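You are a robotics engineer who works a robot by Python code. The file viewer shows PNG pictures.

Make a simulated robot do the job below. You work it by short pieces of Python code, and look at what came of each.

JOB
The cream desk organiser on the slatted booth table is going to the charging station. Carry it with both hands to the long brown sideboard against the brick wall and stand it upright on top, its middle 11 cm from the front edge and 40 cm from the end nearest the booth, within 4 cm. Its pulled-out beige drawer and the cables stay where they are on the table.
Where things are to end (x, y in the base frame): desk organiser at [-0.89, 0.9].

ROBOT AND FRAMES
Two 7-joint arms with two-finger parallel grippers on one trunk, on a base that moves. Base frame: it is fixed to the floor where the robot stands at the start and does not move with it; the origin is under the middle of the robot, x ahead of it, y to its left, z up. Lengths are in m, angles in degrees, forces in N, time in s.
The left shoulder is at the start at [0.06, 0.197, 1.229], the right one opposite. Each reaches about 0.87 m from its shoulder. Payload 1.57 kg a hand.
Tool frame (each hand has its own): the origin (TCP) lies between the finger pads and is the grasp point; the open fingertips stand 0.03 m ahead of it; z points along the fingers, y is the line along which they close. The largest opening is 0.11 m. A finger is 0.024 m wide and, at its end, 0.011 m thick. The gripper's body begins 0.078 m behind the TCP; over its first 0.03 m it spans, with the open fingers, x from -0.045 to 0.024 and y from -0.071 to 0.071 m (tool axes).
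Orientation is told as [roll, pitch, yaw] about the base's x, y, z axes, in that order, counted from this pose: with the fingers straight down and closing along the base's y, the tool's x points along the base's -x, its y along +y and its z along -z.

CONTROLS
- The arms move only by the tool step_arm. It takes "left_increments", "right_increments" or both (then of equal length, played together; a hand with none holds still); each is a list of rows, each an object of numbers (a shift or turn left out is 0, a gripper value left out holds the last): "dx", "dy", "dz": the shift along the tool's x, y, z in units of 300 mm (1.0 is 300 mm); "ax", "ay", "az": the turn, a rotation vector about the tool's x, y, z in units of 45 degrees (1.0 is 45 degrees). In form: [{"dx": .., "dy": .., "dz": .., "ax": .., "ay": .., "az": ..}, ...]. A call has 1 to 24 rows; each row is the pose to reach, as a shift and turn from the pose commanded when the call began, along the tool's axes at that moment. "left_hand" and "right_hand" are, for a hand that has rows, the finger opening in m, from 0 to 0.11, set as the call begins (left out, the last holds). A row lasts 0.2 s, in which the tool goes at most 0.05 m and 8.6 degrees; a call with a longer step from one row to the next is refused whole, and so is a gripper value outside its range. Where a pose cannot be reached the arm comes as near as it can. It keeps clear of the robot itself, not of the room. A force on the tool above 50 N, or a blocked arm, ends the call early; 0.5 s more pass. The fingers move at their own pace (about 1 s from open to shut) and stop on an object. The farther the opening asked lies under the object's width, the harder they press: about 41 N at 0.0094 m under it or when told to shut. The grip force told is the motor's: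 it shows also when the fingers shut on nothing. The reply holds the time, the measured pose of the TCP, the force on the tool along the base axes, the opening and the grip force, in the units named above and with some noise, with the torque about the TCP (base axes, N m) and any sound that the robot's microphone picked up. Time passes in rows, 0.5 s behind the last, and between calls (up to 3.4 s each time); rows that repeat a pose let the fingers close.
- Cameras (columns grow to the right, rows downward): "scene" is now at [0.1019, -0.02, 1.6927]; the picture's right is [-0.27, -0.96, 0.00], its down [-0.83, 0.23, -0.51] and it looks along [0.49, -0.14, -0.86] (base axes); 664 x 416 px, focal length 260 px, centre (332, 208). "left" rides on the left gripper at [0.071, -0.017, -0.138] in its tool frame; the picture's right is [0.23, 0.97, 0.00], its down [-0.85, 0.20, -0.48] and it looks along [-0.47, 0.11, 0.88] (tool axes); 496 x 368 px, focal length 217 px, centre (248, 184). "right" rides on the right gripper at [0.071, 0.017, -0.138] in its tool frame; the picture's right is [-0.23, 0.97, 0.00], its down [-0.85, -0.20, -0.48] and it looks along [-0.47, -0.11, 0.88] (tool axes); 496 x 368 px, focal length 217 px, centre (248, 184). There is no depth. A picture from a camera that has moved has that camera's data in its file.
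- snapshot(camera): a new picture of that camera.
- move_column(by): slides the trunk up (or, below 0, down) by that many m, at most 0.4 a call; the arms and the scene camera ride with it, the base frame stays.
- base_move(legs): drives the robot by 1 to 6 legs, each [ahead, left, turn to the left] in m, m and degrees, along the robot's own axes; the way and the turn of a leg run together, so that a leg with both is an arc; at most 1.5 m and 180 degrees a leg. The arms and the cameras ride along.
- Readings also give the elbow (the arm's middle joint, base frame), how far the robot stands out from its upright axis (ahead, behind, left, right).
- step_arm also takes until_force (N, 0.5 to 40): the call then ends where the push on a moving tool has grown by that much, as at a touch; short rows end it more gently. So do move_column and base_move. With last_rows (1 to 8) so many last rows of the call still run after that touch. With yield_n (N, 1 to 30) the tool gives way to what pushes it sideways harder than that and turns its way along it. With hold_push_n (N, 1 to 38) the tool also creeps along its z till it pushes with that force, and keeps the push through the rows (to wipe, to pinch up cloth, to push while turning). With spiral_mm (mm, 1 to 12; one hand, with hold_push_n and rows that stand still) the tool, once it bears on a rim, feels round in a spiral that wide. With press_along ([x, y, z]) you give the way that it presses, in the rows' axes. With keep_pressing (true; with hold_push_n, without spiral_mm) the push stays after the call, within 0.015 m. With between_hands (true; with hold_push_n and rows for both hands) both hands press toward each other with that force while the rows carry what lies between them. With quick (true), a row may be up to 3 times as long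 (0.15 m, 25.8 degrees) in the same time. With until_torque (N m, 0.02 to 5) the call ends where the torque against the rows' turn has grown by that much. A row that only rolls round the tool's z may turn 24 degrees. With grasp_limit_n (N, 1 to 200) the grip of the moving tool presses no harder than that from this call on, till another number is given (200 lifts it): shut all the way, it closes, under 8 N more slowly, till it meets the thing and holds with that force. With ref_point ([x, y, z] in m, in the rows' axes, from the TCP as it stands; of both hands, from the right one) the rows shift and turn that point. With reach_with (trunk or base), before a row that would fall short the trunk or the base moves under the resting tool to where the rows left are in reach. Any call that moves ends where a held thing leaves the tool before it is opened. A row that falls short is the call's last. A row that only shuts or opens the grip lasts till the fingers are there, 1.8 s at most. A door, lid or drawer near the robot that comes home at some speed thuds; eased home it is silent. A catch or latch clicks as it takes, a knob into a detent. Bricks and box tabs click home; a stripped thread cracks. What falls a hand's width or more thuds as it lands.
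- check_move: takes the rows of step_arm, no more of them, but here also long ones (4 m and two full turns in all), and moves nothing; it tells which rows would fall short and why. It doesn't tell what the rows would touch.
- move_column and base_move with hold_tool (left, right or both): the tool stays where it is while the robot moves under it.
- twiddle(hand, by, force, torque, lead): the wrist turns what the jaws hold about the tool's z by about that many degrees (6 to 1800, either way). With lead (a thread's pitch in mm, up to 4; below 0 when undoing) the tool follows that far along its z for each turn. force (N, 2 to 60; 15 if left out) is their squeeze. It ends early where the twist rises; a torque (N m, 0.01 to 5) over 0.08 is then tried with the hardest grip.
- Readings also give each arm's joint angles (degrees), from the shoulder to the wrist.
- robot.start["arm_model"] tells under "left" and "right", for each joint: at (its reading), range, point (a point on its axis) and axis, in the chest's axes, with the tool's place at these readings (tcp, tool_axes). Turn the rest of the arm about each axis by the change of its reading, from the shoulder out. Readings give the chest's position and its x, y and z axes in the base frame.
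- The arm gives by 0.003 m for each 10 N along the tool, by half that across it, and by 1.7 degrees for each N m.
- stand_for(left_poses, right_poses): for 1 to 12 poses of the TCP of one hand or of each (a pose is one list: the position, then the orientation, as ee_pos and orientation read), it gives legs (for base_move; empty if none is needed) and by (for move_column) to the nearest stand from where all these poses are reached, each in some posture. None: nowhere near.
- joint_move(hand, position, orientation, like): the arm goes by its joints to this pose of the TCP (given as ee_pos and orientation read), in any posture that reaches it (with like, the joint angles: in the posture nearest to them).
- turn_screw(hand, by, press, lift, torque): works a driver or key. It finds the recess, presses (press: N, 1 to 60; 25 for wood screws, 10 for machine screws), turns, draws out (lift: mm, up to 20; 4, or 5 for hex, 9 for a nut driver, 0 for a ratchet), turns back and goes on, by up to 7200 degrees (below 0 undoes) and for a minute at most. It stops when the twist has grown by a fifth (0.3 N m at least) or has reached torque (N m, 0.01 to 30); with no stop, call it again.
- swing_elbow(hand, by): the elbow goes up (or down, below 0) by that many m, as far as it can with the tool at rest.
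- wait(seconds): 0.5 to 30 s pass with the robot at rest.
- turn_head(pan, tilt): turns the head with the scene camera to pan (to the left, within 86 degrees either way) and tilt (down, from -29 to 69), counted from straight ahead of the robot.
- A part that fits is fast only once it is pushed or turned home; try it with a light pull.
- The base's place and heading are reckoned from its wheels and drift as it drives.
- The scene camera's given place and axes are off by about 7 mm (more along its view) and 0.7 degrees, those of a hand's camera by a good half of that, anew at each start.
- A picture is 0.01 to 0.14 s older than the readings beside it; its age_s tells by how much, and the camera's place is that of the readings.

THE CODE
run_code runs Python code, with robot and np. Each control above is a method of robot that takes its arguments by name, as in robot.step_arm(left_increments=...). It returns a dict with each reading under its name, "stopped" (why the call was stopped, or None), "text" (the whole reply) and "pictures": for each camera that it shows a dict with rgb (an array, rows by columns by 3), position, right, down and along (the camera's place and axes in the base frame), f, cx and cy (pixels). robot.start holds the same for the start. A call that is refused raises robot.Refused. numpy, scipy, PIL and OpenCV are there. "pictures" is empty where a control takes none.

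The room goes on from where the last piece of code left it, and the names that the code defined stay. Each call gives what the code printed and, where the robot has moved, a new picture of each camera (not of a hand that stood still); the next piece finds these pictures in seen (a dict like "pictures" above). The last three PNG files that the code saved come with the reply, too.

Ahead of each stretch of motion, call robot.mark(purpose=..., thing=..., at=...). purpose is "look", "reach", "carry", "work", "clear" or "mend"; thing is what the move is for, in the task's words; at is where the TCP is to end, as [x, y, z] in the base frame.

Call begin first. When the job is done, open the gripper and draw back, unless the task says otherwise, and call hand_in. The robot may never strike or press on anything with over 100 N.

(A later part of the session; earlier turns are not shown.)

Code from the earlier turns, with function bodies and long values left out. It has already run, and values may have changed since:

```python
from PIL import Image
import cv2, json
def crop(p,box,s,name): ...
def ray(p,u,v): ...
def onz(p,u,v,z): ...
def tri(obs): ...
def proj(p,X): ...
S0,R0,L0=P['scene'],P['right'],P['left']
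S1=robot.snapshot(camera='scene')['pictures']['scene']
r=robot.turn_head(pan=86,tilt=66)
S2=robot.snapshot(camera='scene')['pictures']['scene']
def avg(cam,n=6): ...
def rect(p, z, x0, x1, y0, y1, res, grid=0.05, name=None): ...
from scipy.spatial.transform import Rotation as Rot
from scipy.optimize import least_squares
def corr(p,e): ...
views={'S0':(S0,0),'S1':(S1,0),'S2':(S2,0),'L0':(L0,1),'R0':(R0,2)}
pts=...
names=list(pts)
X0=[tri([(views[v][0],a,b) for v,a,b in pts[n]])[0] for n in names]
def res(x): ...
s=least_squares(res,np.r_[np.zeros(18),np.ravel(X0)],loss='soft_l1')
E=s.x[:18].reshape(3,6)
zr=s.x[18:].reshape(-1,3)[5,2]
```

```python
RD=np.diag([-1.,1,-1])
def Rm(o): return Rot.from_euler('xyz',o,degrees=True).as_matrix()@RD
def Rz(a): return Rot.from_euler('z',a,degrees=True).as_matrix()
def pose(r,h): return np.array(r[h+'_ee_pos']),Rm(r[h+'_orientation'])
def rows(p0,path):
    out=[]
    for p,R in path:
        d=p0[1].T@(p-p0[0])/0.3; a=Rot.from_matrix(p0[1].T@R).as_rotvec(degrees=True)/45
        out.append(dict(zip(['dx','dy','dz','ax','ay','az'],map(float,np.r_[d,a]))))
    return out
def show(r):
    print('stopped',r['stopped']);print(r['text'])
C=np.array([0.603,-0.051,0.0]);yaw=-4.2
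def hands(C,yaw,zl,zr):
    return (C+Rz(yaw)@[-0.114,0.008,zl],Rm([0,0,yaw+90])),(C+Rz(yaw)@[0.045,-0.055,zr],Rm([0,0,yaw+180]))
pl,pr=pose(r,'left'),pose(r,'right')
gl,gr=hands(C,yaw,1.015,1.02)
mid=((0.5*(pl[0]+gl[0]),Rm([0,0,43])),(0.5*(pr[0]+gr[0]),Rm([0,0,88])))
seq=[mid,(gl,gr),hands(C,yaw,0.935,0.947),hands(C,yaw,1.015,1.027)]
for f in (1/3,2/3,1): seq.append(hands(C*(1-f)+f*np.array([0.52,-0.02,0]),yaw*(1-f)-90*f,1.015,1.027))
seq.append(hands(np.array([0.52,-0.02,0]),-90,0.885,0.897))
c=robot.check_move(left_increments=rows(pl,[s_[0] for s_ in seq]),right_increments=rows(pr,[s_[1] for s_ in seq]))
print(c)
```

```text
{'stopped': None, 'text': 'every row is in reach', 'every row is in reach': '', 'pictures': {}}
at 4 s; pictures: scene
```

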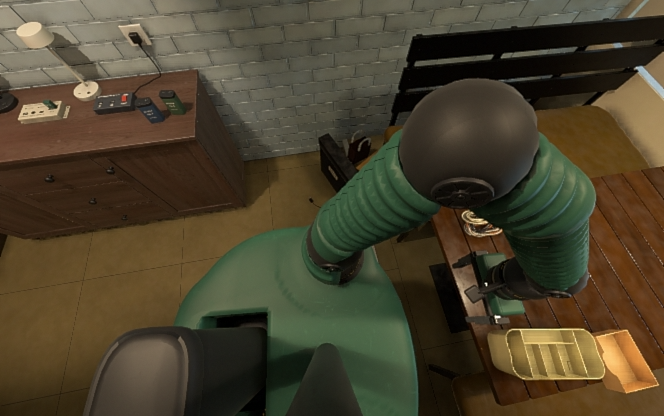

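```python
def chk(seq):
    try: return robot.check_move(left_increments=rows(pl,[s_[0] for s_ in seq]),right_increments=rows(pr,[s_[1] for s_ in seq]))['text']
    except robot.Refused as e: return 'refused '+str(e)
print('overlap:',chk([((np.array([0.5,0.0,1.05]),Rm([0,0,0])),(np.array([0.5,-0.08,1.05]),Rm([0,0,0])))]))
for d in (0.12,0.14,0.16,0.18):
    print(d,chk([((np.array([0.5,0.0,1.05]),Rm([0,0,0])),(np.array([0.5,-d,1.05]),Rm([0,0,0])))]))
def hands2(C,yaw,zl,zr):
    return (C+Rz(yaw)@[-0.114,0.012,zl],Rm([0,0,yaw+90])),(C+Rz(yaw)@[0.045,-0.055,zr],Rm([0,0,yaw]))
print('noflip',chk([hands2(C,yaw,1.015,1.02),hands2(C,yaw,0.935,0.947)]))
```

```text
overlap: every row is in reach
0.12 every row is in reach
0.14 every row is in reach
0.16 every row is in reach
0.18 every row is in reach
noflip every row is in reach
at 4 s; pictures: scene
```

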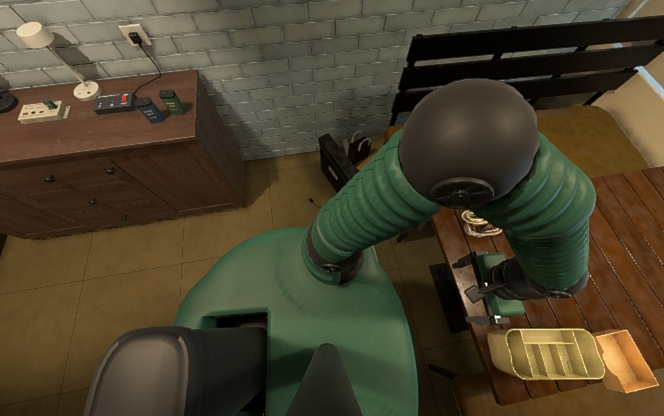

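```python
def prof(n,ramp):
    v=np.array([min(1,(i+1)/(ramp+1),(n-i)/(ramp+1)) for i in range(n)]); return np.cumsum(v)/v.sum()
robot.mark(purpose="reach",thing="cream desk organiser",at=[0.644,-0.109,0.947])
r=robot.turn_head(pan=-5,tilt=55)
S3=robot.snapshot(camera='scene')['pictures']['scene']
pl,pr=pose(r,'left'),pose(r,'right')
gl,gr=hands(C,yaw,1.012,1.015)
fr=prof(24,2); ft=prof(24,7)
PL=[(pl[0]+(gl[0]-pl[0])*b**1.4,Rm([0,0,(yaw+90)*a])) for a,b in zip(ft,ft)]
PR=[(pr[0]+(gr[0]-pr[0])*np.array([1-(1-b)**1.3,b**1.6,b**2]),Rm([0,0,(yaw+180)*a])) for a,b in zip(fr,ft)]
r=robot.step_arm(left_increments=rows(pl,PL),right_increments=rows(pr,PR),left_hand=0.04,right_hand=0.04)
show(r)
cl,cr=PL[-1],PR[-1]
```

```text
stopped None
t: 11.7
left_ee_pos: [0.4873, -0.0348, 1.0149]
left_orientation: [-0.3, -0.1, 85.7]
left_wrist_force: [-0.5, -0.1, -0.6]
left_torque: [-0.02, 0.02, -0.01]
left_grip_width: 0.0402
left_grip_force: 0.1
left_joint angles: [-27.8, 40.6, 1.4, 91.6, -1.6, 47.6, 115.7]
left_elbow: [0.2593, 0.0882, 1.4422]
right_ee_pos: [0.6427, -0.1091, 1.0176]
right_orientation: [0.1, 0.1, 175.5]
right_wrist_force: [-0.2, -0.5, -0.6]
right_torque: [0.0, -0.02, 0.0]
right_grip_width: 0.0403
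right_grip_force: 0.0
right_joint angles: [3.9, 63.1, 29.5, 52.9, -28.2, 69.5, -154.6]
right_elbow: [0.3515, -0.1996, 1.3403]
left joints allow a turn about the tool's z of: [330.0, 0.0]
right joints allow a turn about the tool's z of: [350.0, -20.0]
trunk travel left (down, up): [-0.724, 0.266]
robot x, y, heading: [0.0017, 0.0025, -0.2]
stands out: [0.737, 0.289, 0.287, 0.271]
chest position: [0.0035, -0.0007, 1.2279]
chest axes: [[1.0, 0.0, -0.0028], [0.0, 1.0, 0.0006], [0.0028, -0.0006, 1.0]]
head pan, tilt: [-5.0, 55.0]
at 12 s; pictures: scene, right, left
```

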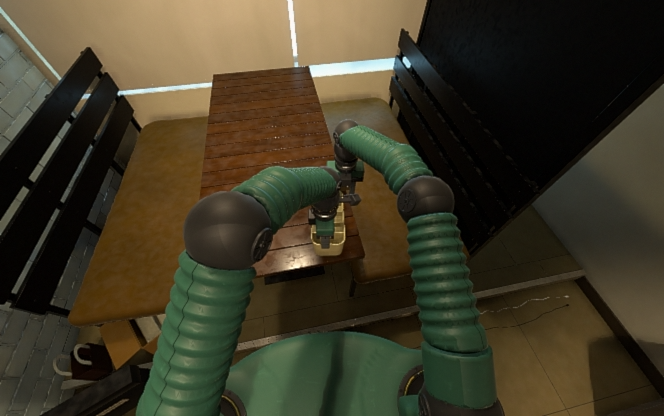

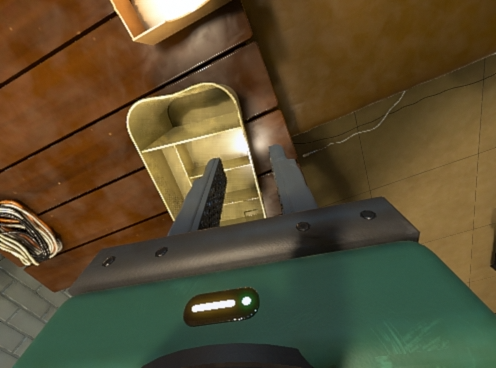

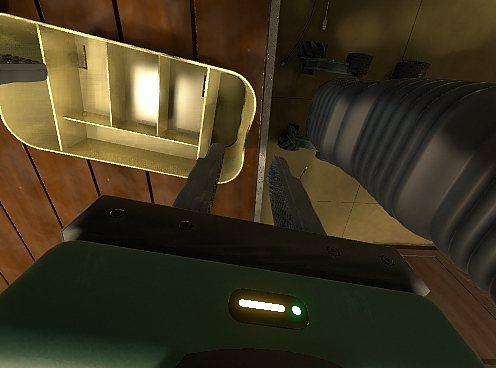

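```python
L1,R1,S4=seen['left'],seen['right'],seen['scene']
crop(L1,(0,0,280,200),5,'a.png')
crop(R1,(110,70,310,240),6,'b.png')
Image.fromarray(np.hstack([rect(corr(p,E[i]),zr,0.44,0.76,-0.15,0.05,0.0004,0.02) for p,i in ((L1,1),(R1,2))])).save('c.png')
```

```text
at 12 s; pictures: a.png, b.png, c.png
```

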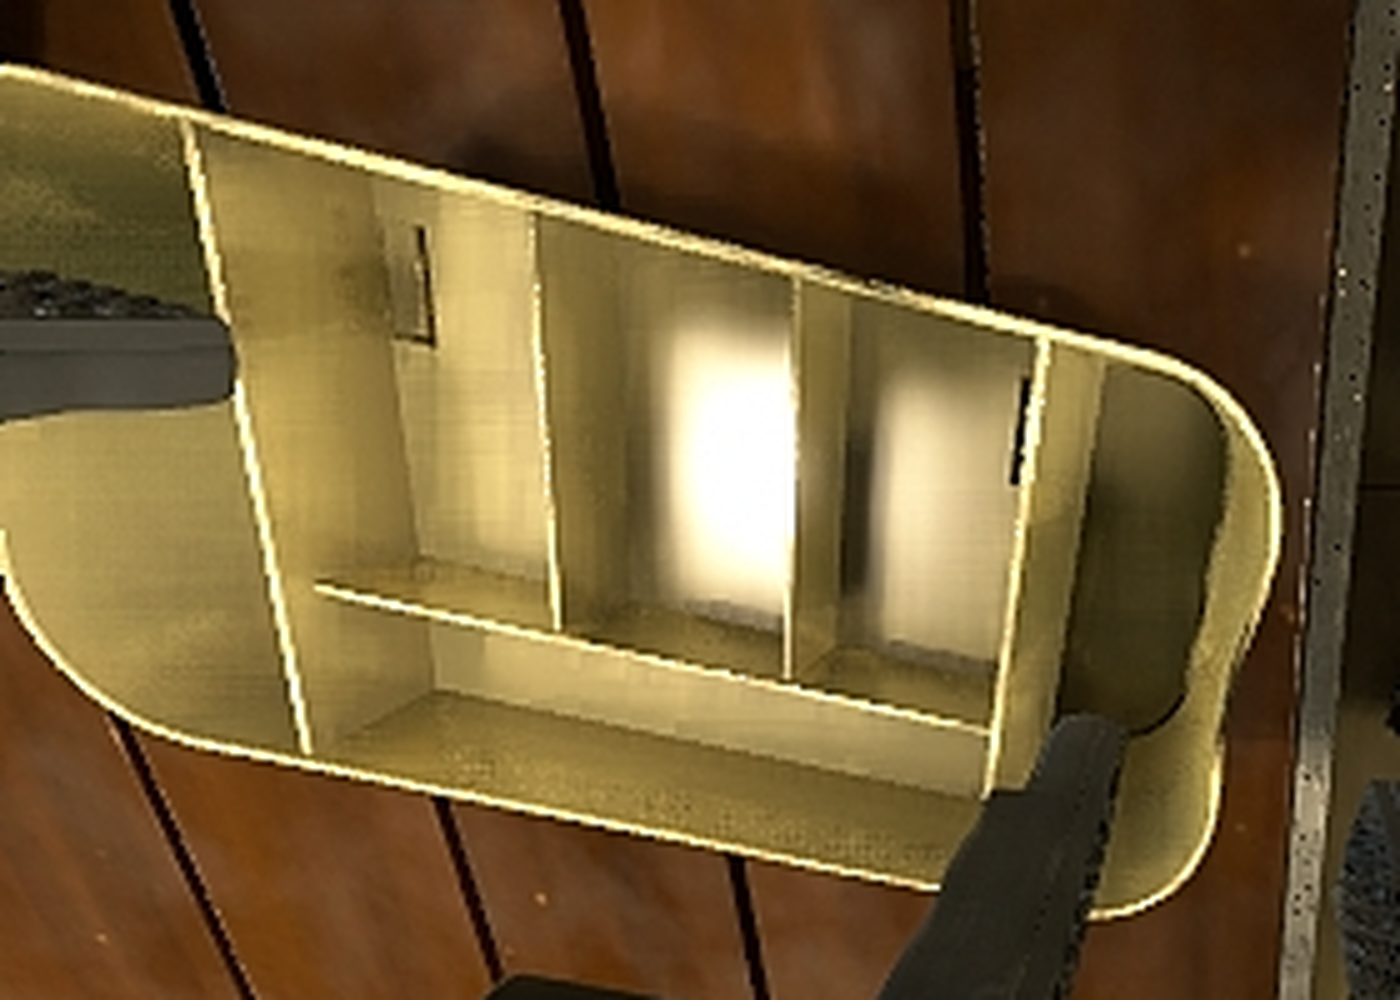

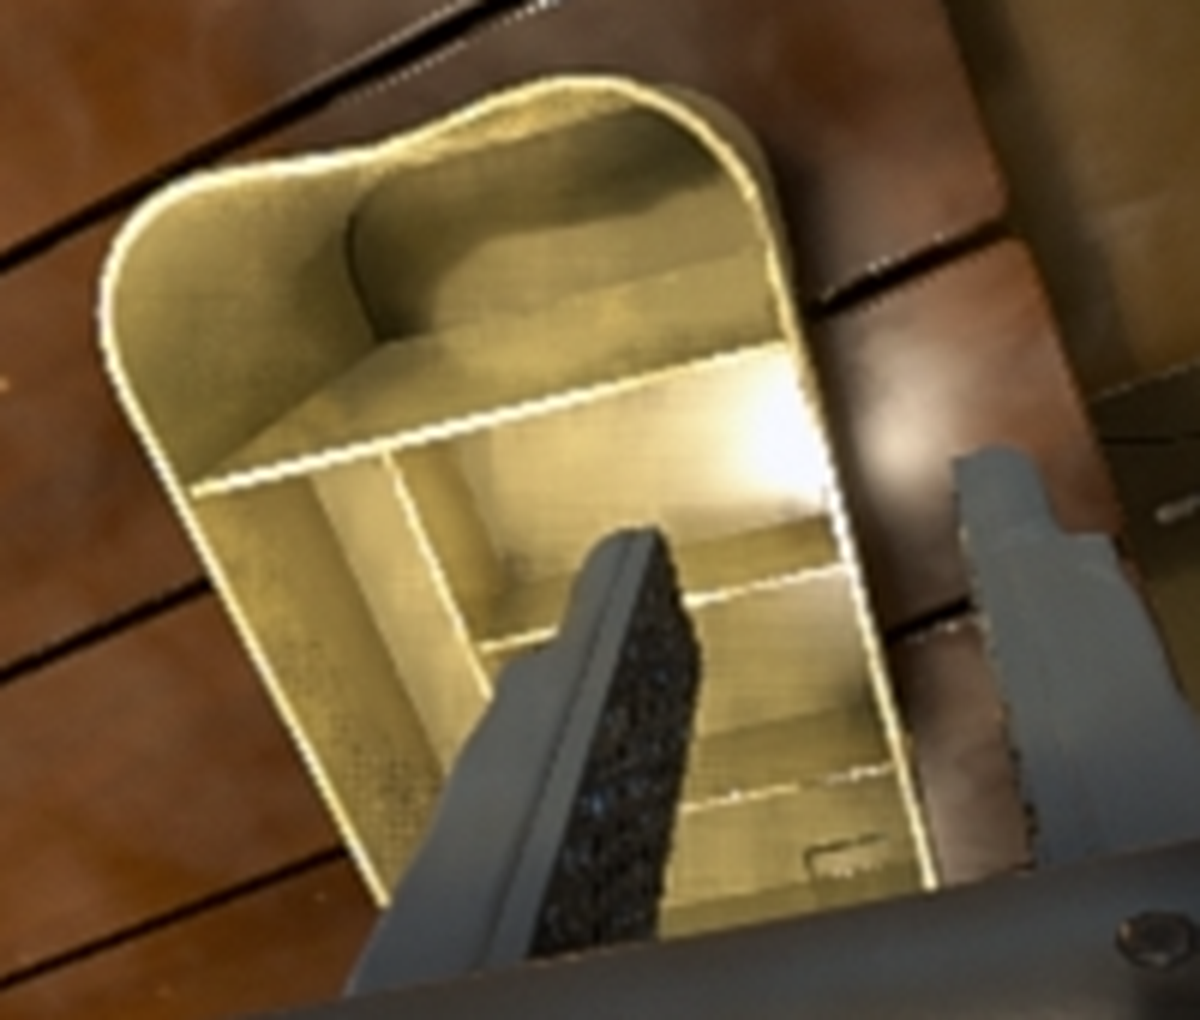

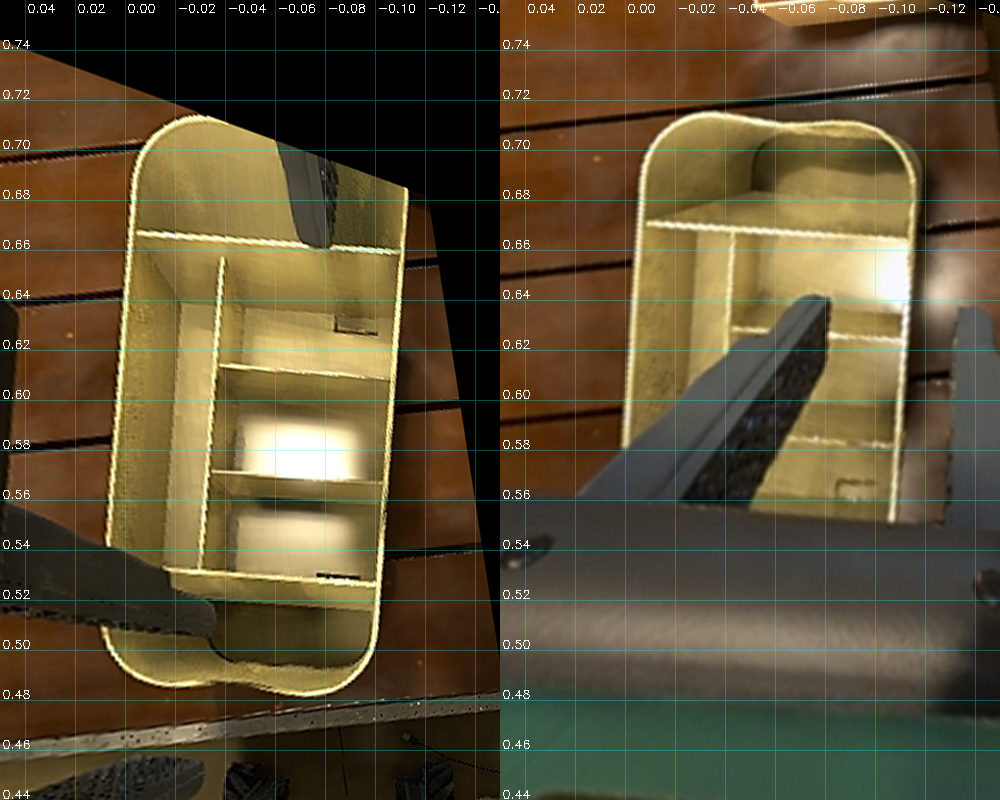

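```python
views.update({'L1':(L1,1),'R1':(R1,2)})
pts['divFL']+=[('L1',61.6,150),('R1',142.2,152)]
pts['divFR']+=[('L1',37.2,24.4),('R1',240.8,127.7)]
pts['divNR']+=[('L1',209,67.6)]
pts['speck1']+=[('L1',248.8,50.2)]
pts['junc']=[('L1',111.6,126.4),('R1',189.2,178.3)]
pts['hole']=[('L1',202.4,96.8),('R1',244.3,211.7)]
pts['speck3']=[('L1',20.6,187.6),('R1',110.3,133.8)]
old=s.x[18:].reshape(-1,3);names=list(pts)
X0=list(old)+[tri([(views[v][0],a,b) for v,a,b in pts[n]])[0] for n in names[len(old):]]
def res(x):
    E=x[:18].reshape(3,6);X=x[18:].reshape(-1,3);r=[]
    V={k:corr(p,E[i]) for k,(p,i) in views.items()}
    for n,Xi in zip(names,X):
        for v,a,b in pts[n]: r+=list((proj(V[v],Xi)-[a,b])/0.6)
    r+=list(E[0]/([0.009]*3+[0.005,0.005,0.008]))+list(E[1]/([0.005]*3+[0.003]*3))+list(E[2]/([0.005]*3+[0.003]*3))
    r+=list((X[[1,2,3,4,17],2]-X[0,2])/0.002)+list((X[6:9,2]-X[5,2])/0.001)+[X[14,2]/0.01,(X[11,2]-X[12,2])/0.002]
    return np.array(r)
s2=least_squares(res,np.r_[s.x[:18],np.ravel(X0)],loss='soft_l1')
E=s2.x[:18].reshape(3,6);print(s2.cost,np.degrees(E[:,:3]),E[:,3:])
XX=dict(zip(names,s2.x[18:].reshape(-1,3)))
for n in XX:print(n,XX[n])
print(np.round(s2.fun,1))
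ims=[]
for p,i in ((L1,1),(R1,2)):
    im=rect(corr(p,E[i]),XX['divFL'][2]+0.001,0.44,0.76,-0.15,0.05,0.0004,0.02)
    for (q,R) in (pose(r,'left'),pose(r,'right')):
        for sg in(-1,1):
            c=[q+R@[a,sg*b,0] for a,b in((-.012,.02),(.012,.02),(.012,.035),(-.012,.035))]
            cv2.polylines(im,[np.array([[(0.05-k[1])/0.0004,(0.76-k[0])/0.0004] for k in c]).astype(np.int32)],True,(255,0,0),1)
    ims.append(im)
Image.fromarray(np.hstack(ims)).save('c.png')
for h,p,i in(('left',L1,1),('right',R1,2)):
    q,R=pose(r,h)
    print(h,[proj(corr(p,E[i]),q+R@[a,b,0.03]).round(1) for a in(.012,-.012) for b in(-.02,.02)])
```

```text
110.62138179099726 [[ 0.0779  0.8066  0.1186]
 [-0.0065  0.3087  0.5144]
 [ 0.2313 -0.0603 -0.0222]] [[ 0.0038  0.003  -0.0023]
 [ 0.0002  0.0001  0.0009]
 [ 0.0001  0.0004 -0.0011]]
tabNR [ 0.482  -0.1754  0.8482]
gapR [ 0.5666 -0.1668  0.8471]
tabNL [0.4242 0.4152 0.8482]
speck1 [ 0.4971 -0.1241  0.8479]
speck2 [ 0.4715 -0.0413  0.8472]
divNL [0.537  0.0054 0.9431]
divNR [ 0.5289 -0.1013  0.9428]
divFL [ 0.6715 -0.0055  0.9432]
divFR [ 0.6643 -0.1108  0.9426]
drFL [ 0.8513 -0.0211  0.9103]
drFR [ 0.8713 -0.149   0.904 ]
sbF [-0.4833  0.8364  0.7831]
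sbB [-0.5284  1.2541  0.7831]
knob [-0.9585  0.8054  0.6107]
plug [-0.0317  0.8806 -0.0005]
junc [ 0.6245 -0.0337  0.9317]
hole [ 0.5402 -0.0718  0.902 ]
speck3 [0.6993 0.005  0.9592]
[  1.1  -0.8  -0.1   0.    0.3  -0.1   0.2  -0.1   1.   -0.5   0.4   0.6
   1.4  -0.5  -0.1   0.4   0.2   0.7  -0.   -0.3   0.2   0.3   0.3  -0.1
   0.4   0.5   0.3  -0.2  -0.6   0.1  -0.7   0.1  -0.5  -0.6   0.3  -1.
   0.2   0.6   0.1   0.3  -0.4   0.4  -1.7  -0.7  -0.8   0.1   0.7  -0.
   0.7  -0.3  -0.6   0.7  -0.5   0.7   0.4   0.1  -0.   -0.   -0.    0.
   0.1   0.1   0.   -0.   -0.1   0.    0.1  -0.    0.2  -0.   -0.2   0.1
   0.1   0.   -0.1   0.1   0.6   0.7  -0.7  -1.3  -0.    0.2   0.2  -0.1
   0.2  -0.7  -1.6   0.2   0.5 -42.7  -1.3   0.2   0.2   1.6   0.2   0.8
   0.6  -0.3  -0.    1.1   1.8   0.1   0.    0.3   0.8  -0.2  -0.1   0.
   0.1  -0.4  -0.5   0.   -0.1  -0.5  55.5  -0.3   0.1  -0.5  -0.1  -0. ]
left [array([224.6, 147. ]), array([272.3, 157.3]), array([219.7, 173.2]), array([264.7, 182.2])]
right [array([219.2, 157.6]), array([266.4, 147.2]), array([227. , 182.4]), array([271.5, 173.1])]
at 12 s; pictures: c.png
```

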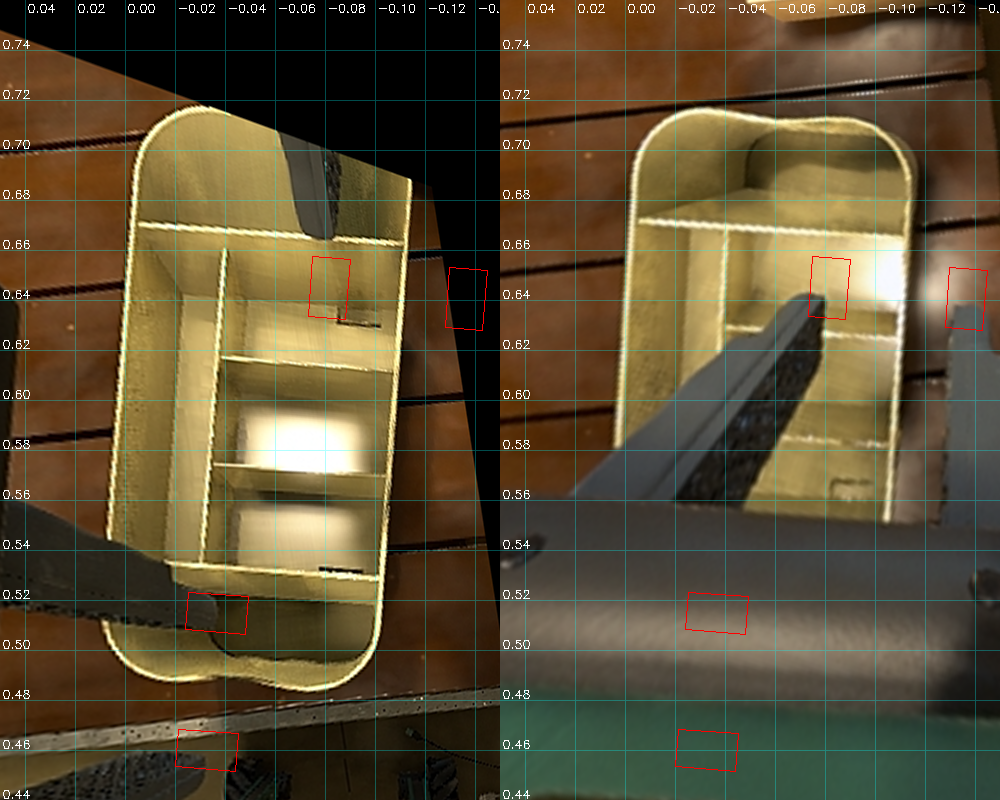

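```python
def line(p0,p1,n,ramp): return [(p0[0]+(np.array(p1)-p0[0])*f,p0[1]) for f in prof(n,ramp)]
robot.mark(purpose="reach",thing="cream desk organiser",at=[0.6435,-0.1097,0.944])
pl,pr=pose(r,'left'),pose(r,'right')
PL=line(pl,[0.4877,-0.038,0.931],9,3);PR=line(pr,[0.6435,-0.1097,0.944],9,3)
r=robot.step_arm(left_increments=rows(pl,PL),right_increments=rows(pr,PR),left_hand=0.03,right_hand=0.03)
show(r)
```

```text
stopped stopped in row 8 (left hand): the force on the tool passed its limit at 55 N (the readings are from after the stop); the commanded pose is now the measured one
t: 13.6
left_ee_pos: [0.4953, -0.0406, 0.9711]
left_orientation: [-1.8, 0.6, 85.6]
left_wrist_force: [-0.2, 0.2, -0.5]
left_torque: [-0.02, 0.05, -0.01]
left_grip_width: 0.0301
left_grip_force: 0.1
left_joint angles: [-28.6, 45.3, 0.6, 92.0, -1.0, 40.5, 115.4]
left_elbow: [0.2748, 0.0802, 1.4218]
right_ee_pos: [0.6466, -0.1092, 0.9625]
right_orientation: [0.1, -0.1, 175.6]
right_wrist_force: [-0.2, 0.1, 0.4]
right_torque: [0.0, 0.03, 0.02]
right_grip_width: 0.0305
right_grip_force: 0.1
right_joint angles: [3.2, 68.5, 28.2, 52.0, -29.2, 65.1, -154.4]
right_elbow: [0.3606, -0.1966, 1.311]
left joints allow a turn about the tool's z of: [330.0, 0.0]
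right joints allow a turn about the tool's z of: [350.0, -20.0]
trunk travel left (down, up): [-0.725, 0.265]
robot x, y, heading: [0.0015, 0.0025, -0.2]
stands out: [0.742, 0.289, 0.287, 0.269]
chest position: [0.0061, -0.0012, 1.2276]
chest axes: [[1.0, 0.0001, -0.0059], [-0.0001, 1.0, 0.0007], [0.0059, -0.0007, 1.0]]
head pan, tilt: [-5.0, 55.0]
stops so far: 1, the hardest at 55 N
stopped in row 8 (left hand): the force on the tool passed its limit at 55 N (the readings are from after the stop); the commanded pose is now the measured one
at 14 s; hardest force stop 55 N; pictures: scene, right, left
```

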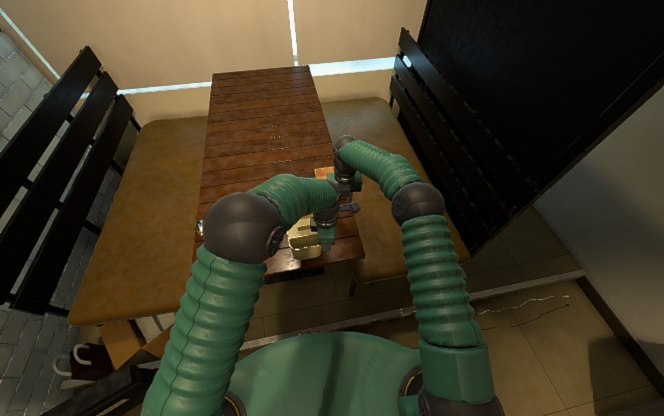

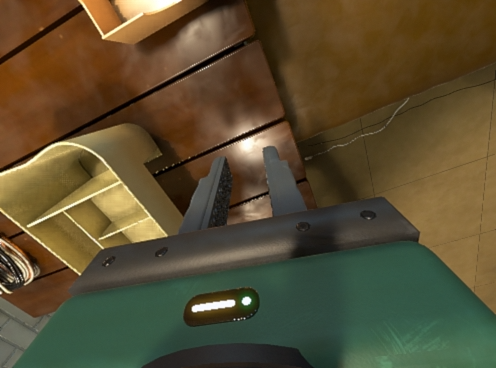

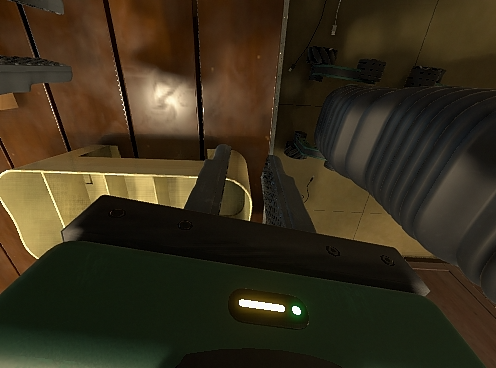

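```python
L2,R2,S5=seen['left'],seen['right'],seen['scene']
print(r['pictures'].keys())
a=[np.hstack([r['pictures'][k]['rgb'],seen[k]['rgb']]) for k in ('left','right') if k in r['pictures']]
if a: Image.fromarray(np.vstack(a)).resize((1388,1030),Image.LANCZOS).save('a.png')
ims=[np.array(Image.fromarray(p['rgb']).crop((270,150,380,280)).resize((660,780),Image.LANCZOS)) for p in (S3,S5)]
Image.fromarray(np.hstack(ims)).save('b.png')
Image.fromarray(np.hstack([rect(corr(p,E[i]),0.945,0.42,0.80,-0.12,0.15,0.0006,0.02) for p,i in ((S5,0),(L2,1),(R2,2))])).save('c.png')
```

```text
dict_keys([])
at 14 s; pictures: b.png, c.png
```

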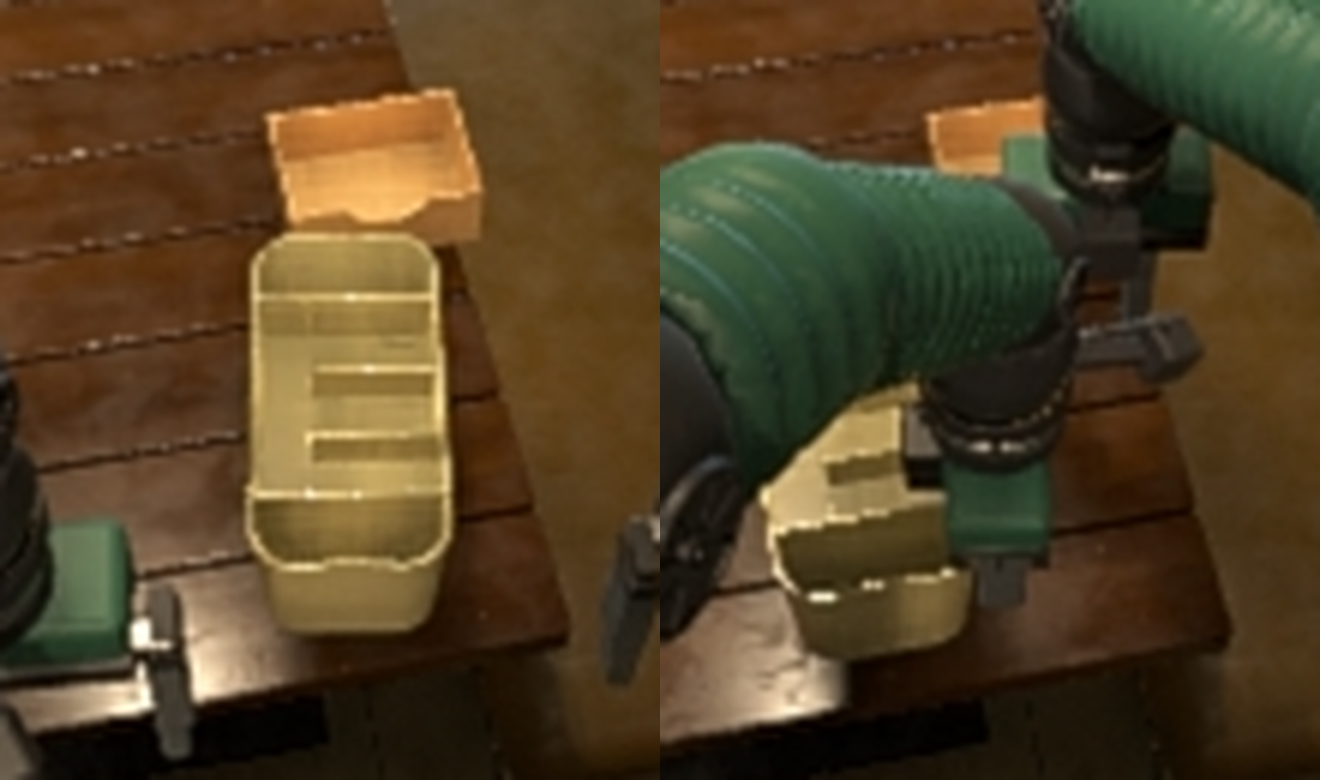

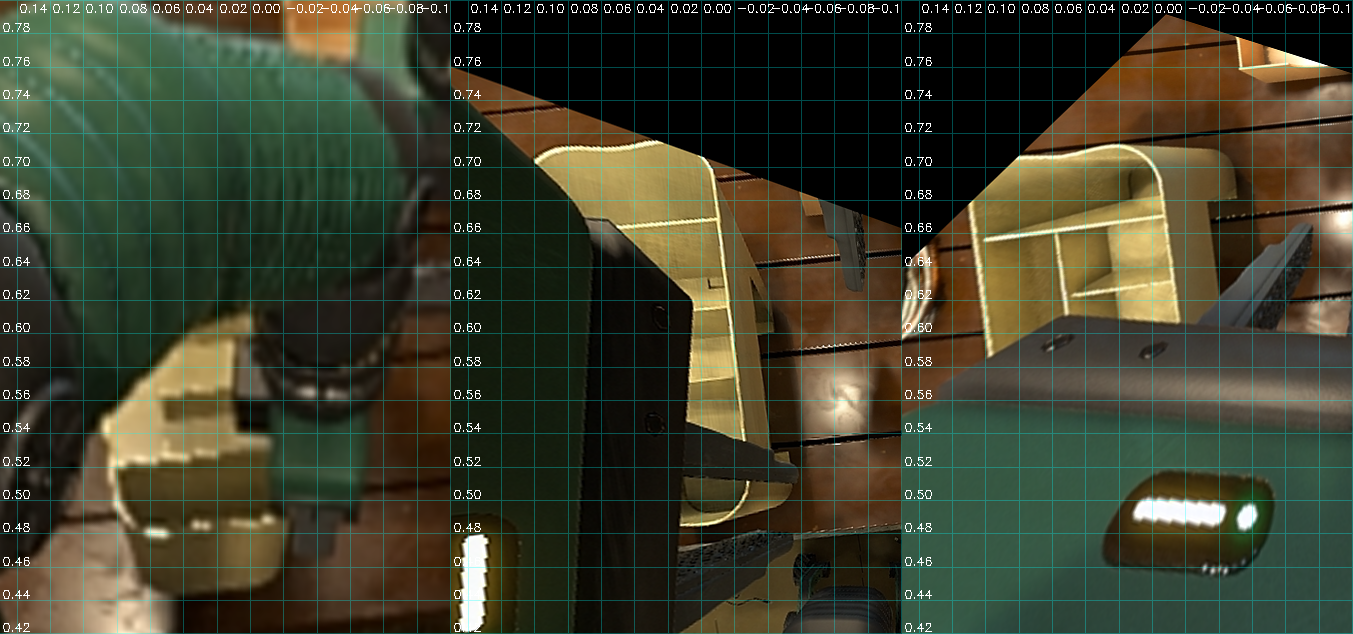

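```python
def snap(c): return robot.snapshot(camera=c)['pictures'][c]
q=robot.snapshot(camera='left');print(q['text'])
L3=q['pictures']['left'];R3=snap('right');S6=snap('scene')
print(L2['position'],L3['position'],R2['position'],R3['position'],L2['age_s'],R2['age_s'])
Image.fromarray(np.hstack([rect(corr(p,E[i]),0.945,0.42,0.80,-0.12,0.15,0.0006,0.02) for p,i in ((S6,0),(L3,1),(R3,2))])).save('c.png')
crop(L3,(0,100,300,280),5,'a.png');crop(R3,(0,90,250,310),5,'b.png')
```

```text
taken
[ 0.5023 -0.1128  1.1125] [ 0.4967 -0.1116  1.1159] [ 0.7183 -0.1306  1.1009] [ 0.7126 -0.1307  1.1064] 0.048 0.028
at 14 s; pictures: c.png, a.png, b.png
```

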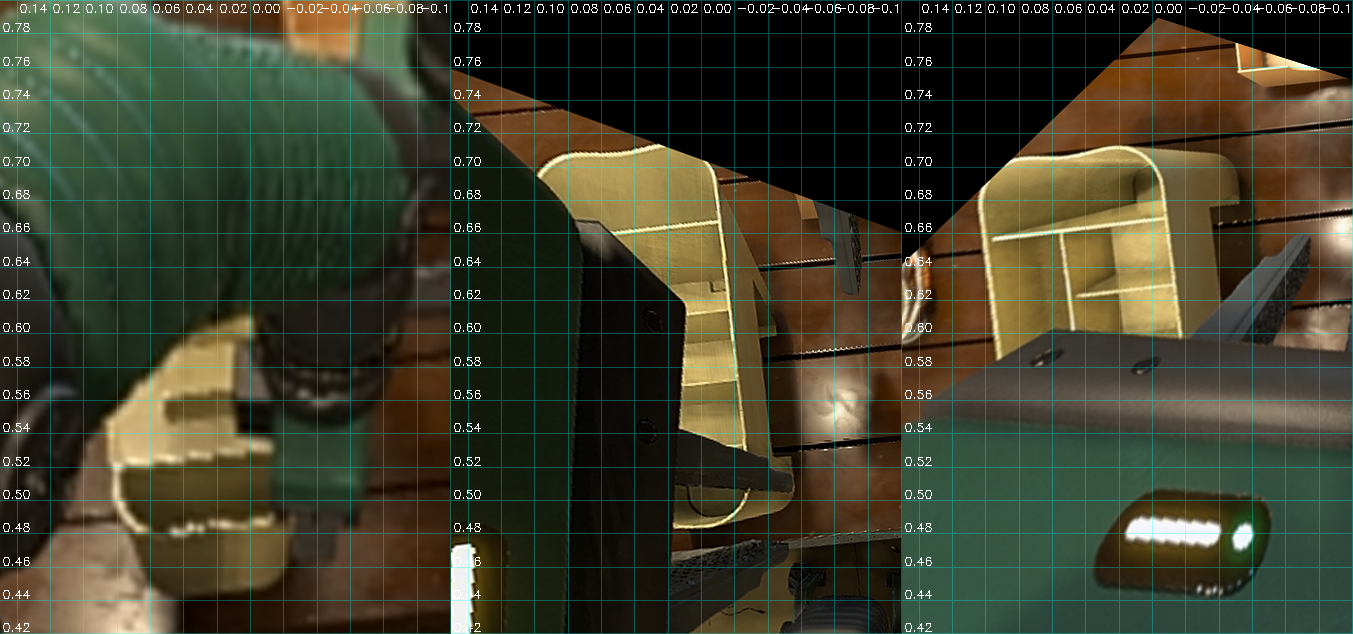

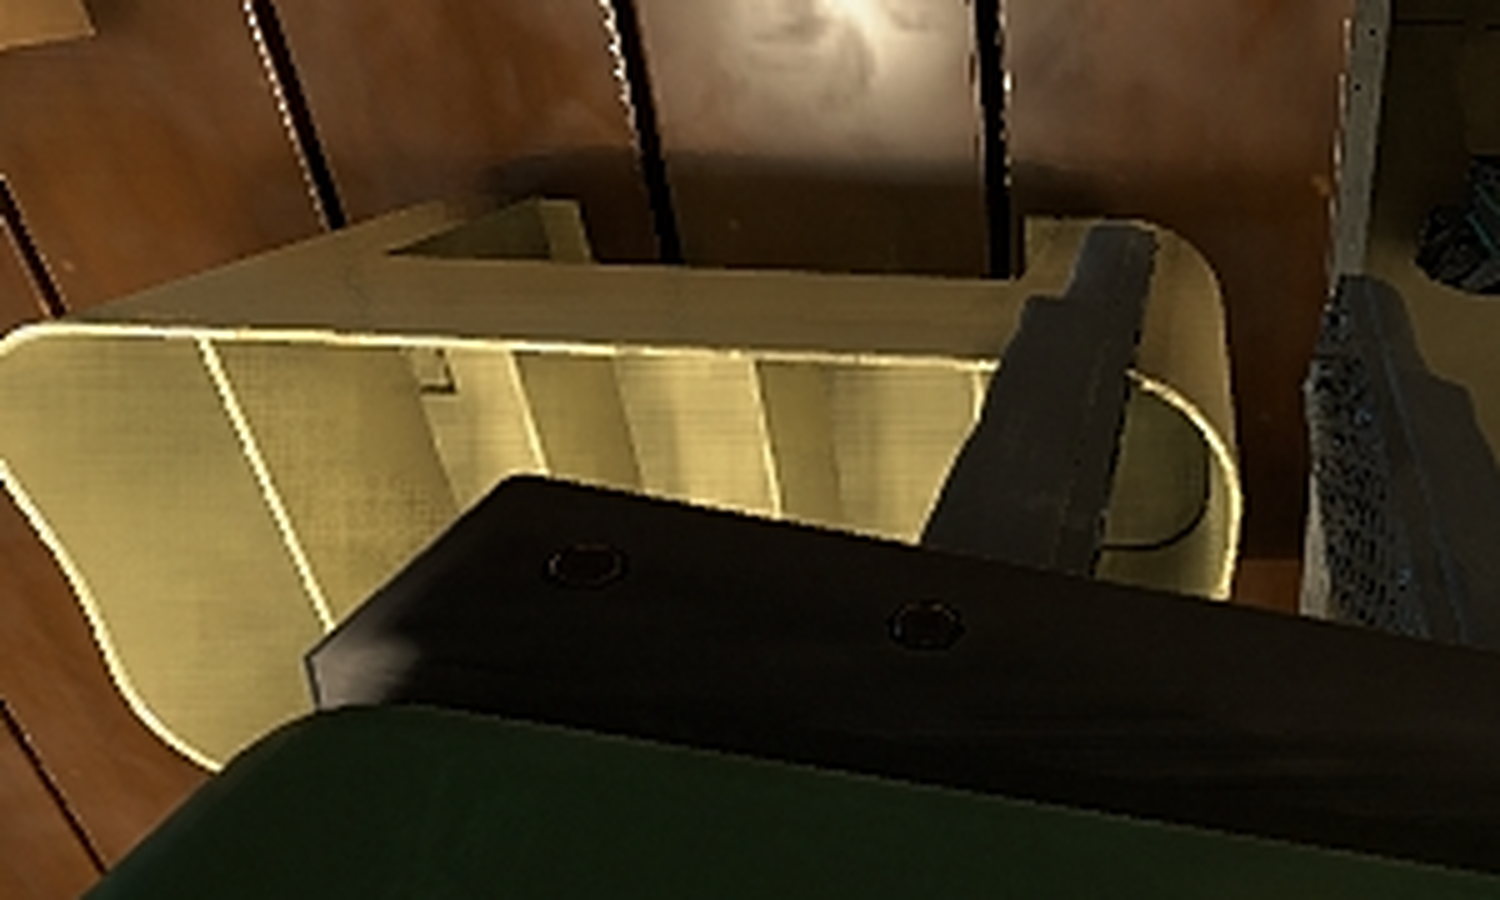

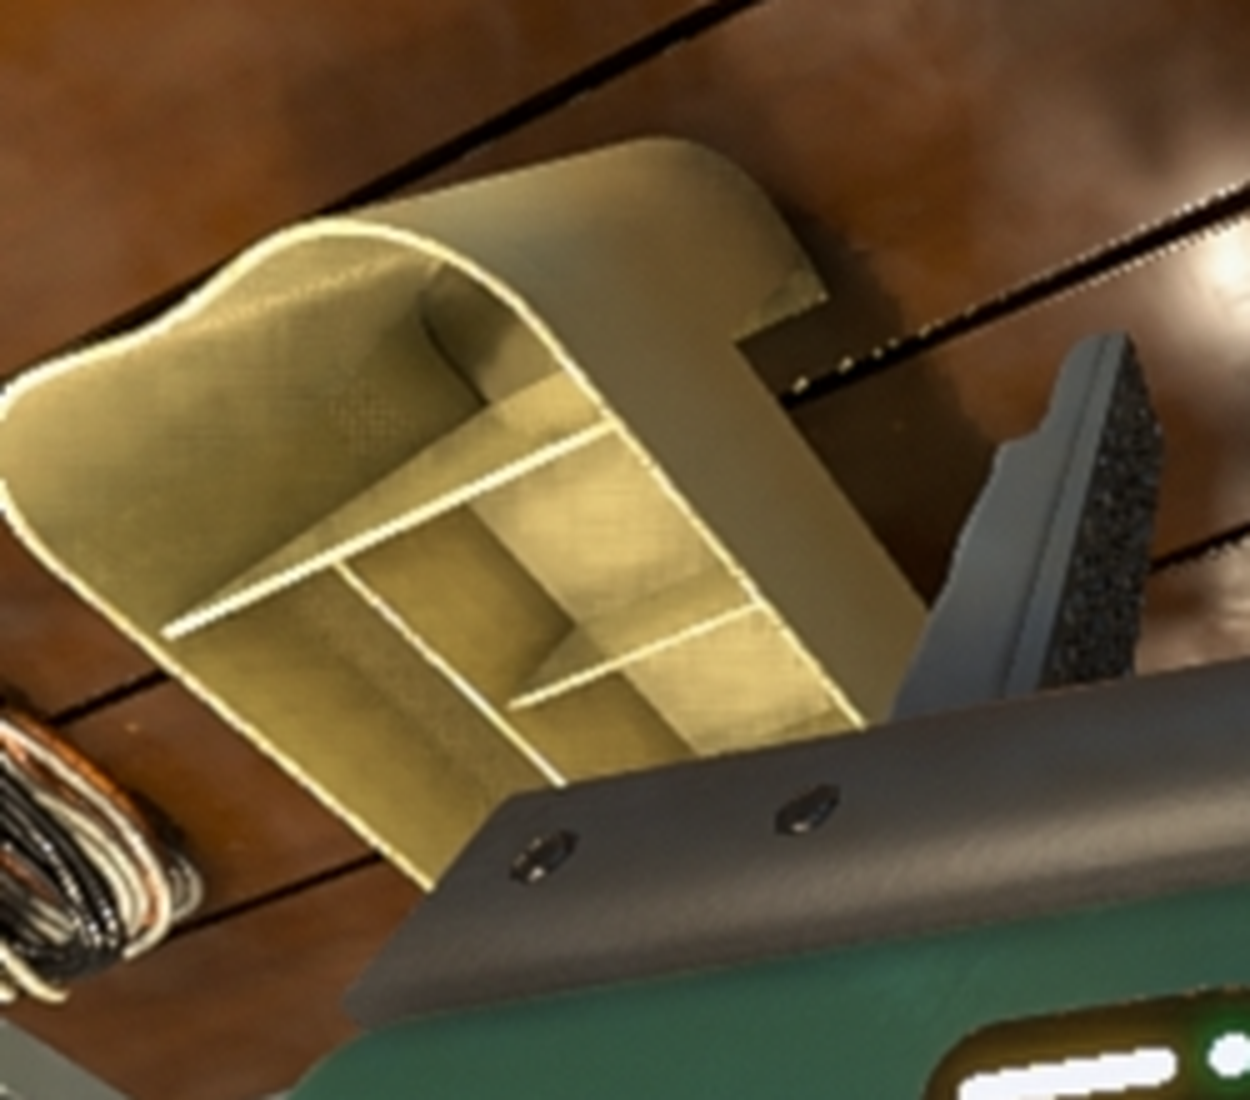

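```python
zd=0.943
FL=onz(corr(R3,E[2]),33.2,216.8,zd);FR=onz(corr(R3,E[2]),122.4,174.8,zd);FR2=onz(corr(L3,E[1]),40.6,168,zd);NR=onz(corr(L3,E[1]),195.8,174,zd)
print(FL,FR,FR2,NR,tri([(corr(R3,E[2]),122.4,174.8),(corr(L3,E[1]),40.6,168)]))
print(np.degrees(np.arctan2(*(FR2-NR)[[1,0]])),np.degrees(np.arctan2(*(FL-FR)[[1,0]]))-90)
yaw=7.0
Cs=[p-Rz(yaw)@[a,b,zd] for p,a,b in((FL,.0677,.053),(FR,.0677,-.053),(FR2,.0677,-.053),(NR,-.0677,-.053))];print(Cs)
C=np.mean(Cs,0);print(C)
# tool pose at rest from the hand cameras' places
def camT(p): return np.array(p['position']),np.stack([p['right'],p['down'],p['along']],1)
mount={}
for h,p in(('left',L0),('right',R0)):
    q,R=pose(robot.start,h);c,M=camT(p);mount[h]=(R.T@(c-q),R.T@M)
def rest(h,p=None):
    c,M=camT(p or snap(h));R=Rot.from_matrix(M@mount[h][1].T).as_matrix();return c-R@mount[h][0],R
def eul(R): return Rot.from_matrix(R@RD).as_euler('xyz',degrees=True)
pl,pr=rest('left'),rest('right');print(pl[0],eul(pl[1]),pr[0],eul(pr[1]))
def Rx(a): return Rot.from_euler('x',a,degrees=True).as_matrix()
bL,bR=8,14
def squeeze(C,yaw,zc,gap):
    RL=Rz(yaw)@Rx(-bL)@Rm([0,0,90]);RR=Rz(yaw)@Rx(bR)@Rm([0,0,90])
    return (C+Rz(yaw)@[0,0.055+gap,zc]-RL@[0.012,0,0.03],RL),(C+Rz(yaw)@[0,-0.055-gap,zc]-RR@[-0.012,0,0.03],RR)
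gl,gr=squeeze(C,yaw,0.914,0.014);print(gl[0],gr[0])
def slerp(R0_,R1_,f): return R0_@Rot.from_rotvec(Rot.from_matrix(R0_.T@R1_).as_rotvec()*f).as_matrix()
def ss(t,a,b): x=np.clip((t-a)/(b-a),0,1);return x*x*(3-2*x)
n=22;T=np.arange(1,n+1)/n
PL=[];PR=[]
for t in T:
    p=pl[0]+(gl[0]-pl[0])*ss(t,0.1,0.66);p[2]=pl[0][2]+(1.008-pl[0][2])*ss(t,0,0.2)+(gl[0][2]-1.008)*ss(t,0.58,1)
    PL.append((p,slerp(pl[1],gl[1],ss(t,0.05,0.6))))
    p=pr[0]+(gr[0]-pr[0])*ss(t,0.45,1)
    PR.append((p,slerp(pr[1],gr[1],ss(t,0.15,0.85))))
def boxpts(lo,hi,n=7):
    return np.stack(np.meshgrid(*[np.linspace(a,b,n) for a,b in zip(lo,hi)]),-1).reshape(-1,3)
def handpts(h):
    cy=-0.017 if h=='left' else 0.017
    return np.vstack([boxpts([-.045,-.075,-.15],[.026,.075,-.078],11),boxpts([-.04,-.04,-.28],[.04,.04,-.15]),boxpts([.04,cy-.028,-.17],[.1,cy+.028,-.12]),boxpts([-.012,.055,-.078],[.012,.075,.03]),boxpts([-.012,-.075,-.078],[.012,-.055,.03])])
from scipy.spatial import cKDTree
HP={h:handpts(h) for h in('left','right')}
def dorg(W): 
    Q=(W-C-[0,0,0.897])@Rz(yaw);return np.linalg.norm(np.maximum(np.abs(Q)-[.114,.055,.05],0),axis=1).min()
for a,b in zip(PL,PR):
    A=a[0]+HP['left']@a[1].T;B=b[0]+HP['right']@b[1].T
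    print(a[0],b[0],'hands %.3f  L-org %.3f R-org %.3f'%(cKDTree(A).query(B)[0].min(),dorg(A),dorg(B)))
print(robot.check_move(left_increments=rows(pl,PL),right_increments=rows(pr,PR))['text'])
```

```text
[0.6562 0.0983 0.943 ] [ 0.6688 -0.006   0.943 ] [ 0.6693 -0.0085  0.943 ] [ 0.5334 -0.0241  0.943 ] (array([ 0.6691, -0.0078,  0.9439]), [0.001, 0.001])
6.548381047957943 6.898665158492506
[array([0.5955, 0.0374, 0.    ]), array([0.5952, 0.0384, 0.    ]), array([0.5956, 0.0359, 0.    ]), array([0.5941, 0.0368, 0.    ])]
[0.5951 0.0371 0.    ]
[ 0.4876 -0.0393  0.9753] [-1.6398  0.7093 85.7542] [ 0.6433 -0.1081  0.967 ] [  0.0046   0.1083 175.6136]
[0.5847 0.1215 0.942 ] [ 0.6058 -0.0501  0.9402]
[ 0.4876 -0.0393  0.9796] [ 0.6433 -0.1081  0.967 ] hands 0.042  L-org 0.008 R-org 0.019
[ 0.4876 -0.0393  0.9894] [ 0.6433 -0.1081  0.967 ] hands 0.042  L-org 0.016 R-org 0.019
[ 0.4888 -0.0374  1.0002] [ 0.6433 -0.1081  0.967 ] hands 0.041  L-org 0.025 R-org 0.019
[ 0.4932 -0.03    1.0072] [ 0.6433 -0.1081  0.967 ] hands 0.037  L-org 0.031 R-org 0.019
[ 0.5004 -0.0182  1.008 ] [ 0.6433 -0.1081  0.967 ] hands 0.034  L-org 0.032 R-org 0.019
[ 0.5096 -0.0029  1.008 ] [ 0.6433 -0.1081  0.967 ] hands 0.032  L-org 0.032 R-org 0.019
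[0.5203 0.0149 1.008 ] [ 0.6433 -0.1081  0.967 ] hands 0.037  L-org 0.031 R-org 0.020
[0.5319 0.0341 1.008 ] [ 0.6433 -0.1081  0.967 ] hands 0.046  L-org 0.029 R-org 0.022
[0.5437 0.0536 1.008 ] [ 0.6433 -0.1081  0.967 ] hands 0.050  L-org 0.029 R-org 0.025
[0.5551 0.0725 1.008 ] [ 0.6433 -0.1081  0.967 ] hands 0.060  L-org 0.029 R-org 0.029
[0.5655 0.0896 1.008 ] [ 0.6424 -0.1068  0.9664] hands 0.074  L-org 0.031 R-org 0.033
[0.5742 0.1041 1.008 ] [ 0.6403 -0.1035  0.9648] hands 0.089  L-org 0.032 R-org 0.036
[0.5807 0.1148 1.0079] [ 0.6372 -0.0987  0.9626] hands 0.101  L-org 0.034 R-org 0.038
[0.5842 0.1207 1.0048] [ 0.6333 -0.0927  0.9598] hands 0.109  L-org 0.033 R-org 0.039
[0.5847 0.1215 0.9982] [ 0.6289 -0.0859  0.9567] hands 0.110  L-org 0.027 R-org 0.039
[0.5847 0.1215 0.9894] [ 0.6243 -0.0788  0.9534] hands 0.107  L-org 0.020 R-org 0.037
[0.5847 0.1215 0.9791] [ 0.6197 -0.0717  0.9501] hands 0.102  L-org 0.015 R-org 0.034
[0.5847 0.1215 0.9684] [ 0.6154 -0.065   0.9471] hands 0.095  L-org 0.014 R-org 0.029
[0.5847 0.1215 0.9584] [ 0.6116 -0.0591  0.9443] hands 0.088  L-org 0.014 R-org 0.024
[0.5847 0.1215 0.95  ] [ 0.6085 -0.0544  0.9422] hands 0.081  L-org 0.014 R-org 0.019
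[0.5847 0.1215 0.9442] [ 0.6065 -0.0513  0.9407] hands 0.077  L-org 0.014 R-org 0.015
[0.5847 0.1215 0.942 ] [ 0.6058 -0.0501  0.9402] hands 0.076  L-org 0.014 R-org 0.014
every row is in reach
at 14 s; pictures: scene, right, left
```

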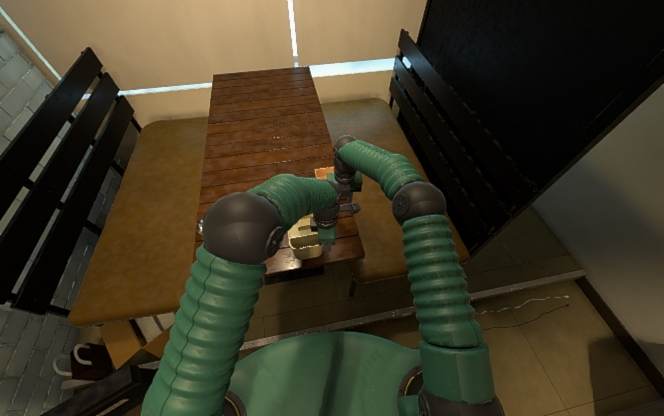

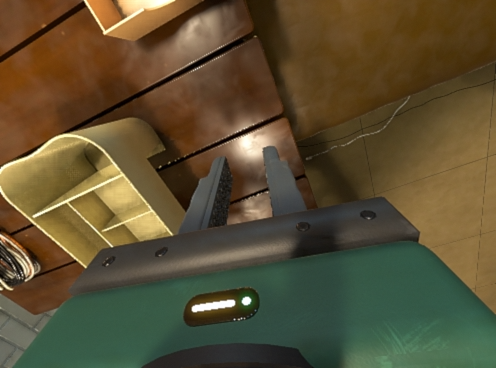

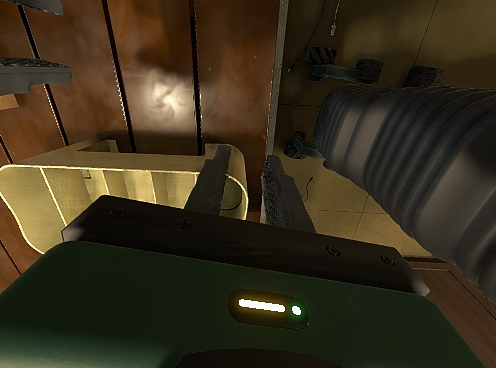

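```python
robot.mark(purpose="mend",thing="cream desk organiser",at=[float(v) for v in gl[0]])
r=robot.step_arm(left_increments=rows(pl,PL),right_increments=rows(pr,PR),left_hand=0.11,right_hand=0.11)
show(r)
```

```text
stopped None
t: 19.2
left_ee_pos: [0.5888, 0.1199, 0.9409]
left_orientation: [-0.1, 7.9, 96.8]
left_wrist_force: [0.5, -0.5, 0.6]
left_torque: [-0.04, 0.02, -0.03]
left_grip_width: 0.1099
left_grip_force: 0.0
left_joint angles: [-3.7, 55.5, 1.9, 78.8, 8.8, 44.2, 95.3]
left_elbow: [0.3345, 0.1773, 1.3756]
right_ee_pos: [0.605, -0.052, 0.9401]
right_orientation: [0.1, -13.8, 96.8]
right_wrist_force: [-0.5, 0.2, -0.2]
right_torque: [-0.01, 0.0, -0.03]
right_grip_width: 0.1093
right_grip_force: 0.1
right_joint angles: [2.8, 64.2, 22.3, 66.1, -7.8, 51.6, -84.7]
right_elbow: [0.3529, -0.1959, 1.3328]
left joints allow a turn about the tool's z of: [310.0, -100.0]
right joints allow a turn about the tool's z of: [280.0, -100.0]
trunk travel left (down, up): [-0.725, 0.265]
robot x, y, heading: [0.0017, 0.0025, -0.2]
stands out: [0.68, 0.288, 0.269, 0.267]
chest position: [0.0045, 0.0007, 1.2273]
chest axes: [[1.0, 0.0, -0.0033], [0.0, 1.0, -0.0001], [0.0033, 0.0001, 1.0]]
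head pan, tilt: [-5.0, 55.0]
stops so far: 1, the hardest at 55 N
at 19 s; pictures: scene, right, left
```

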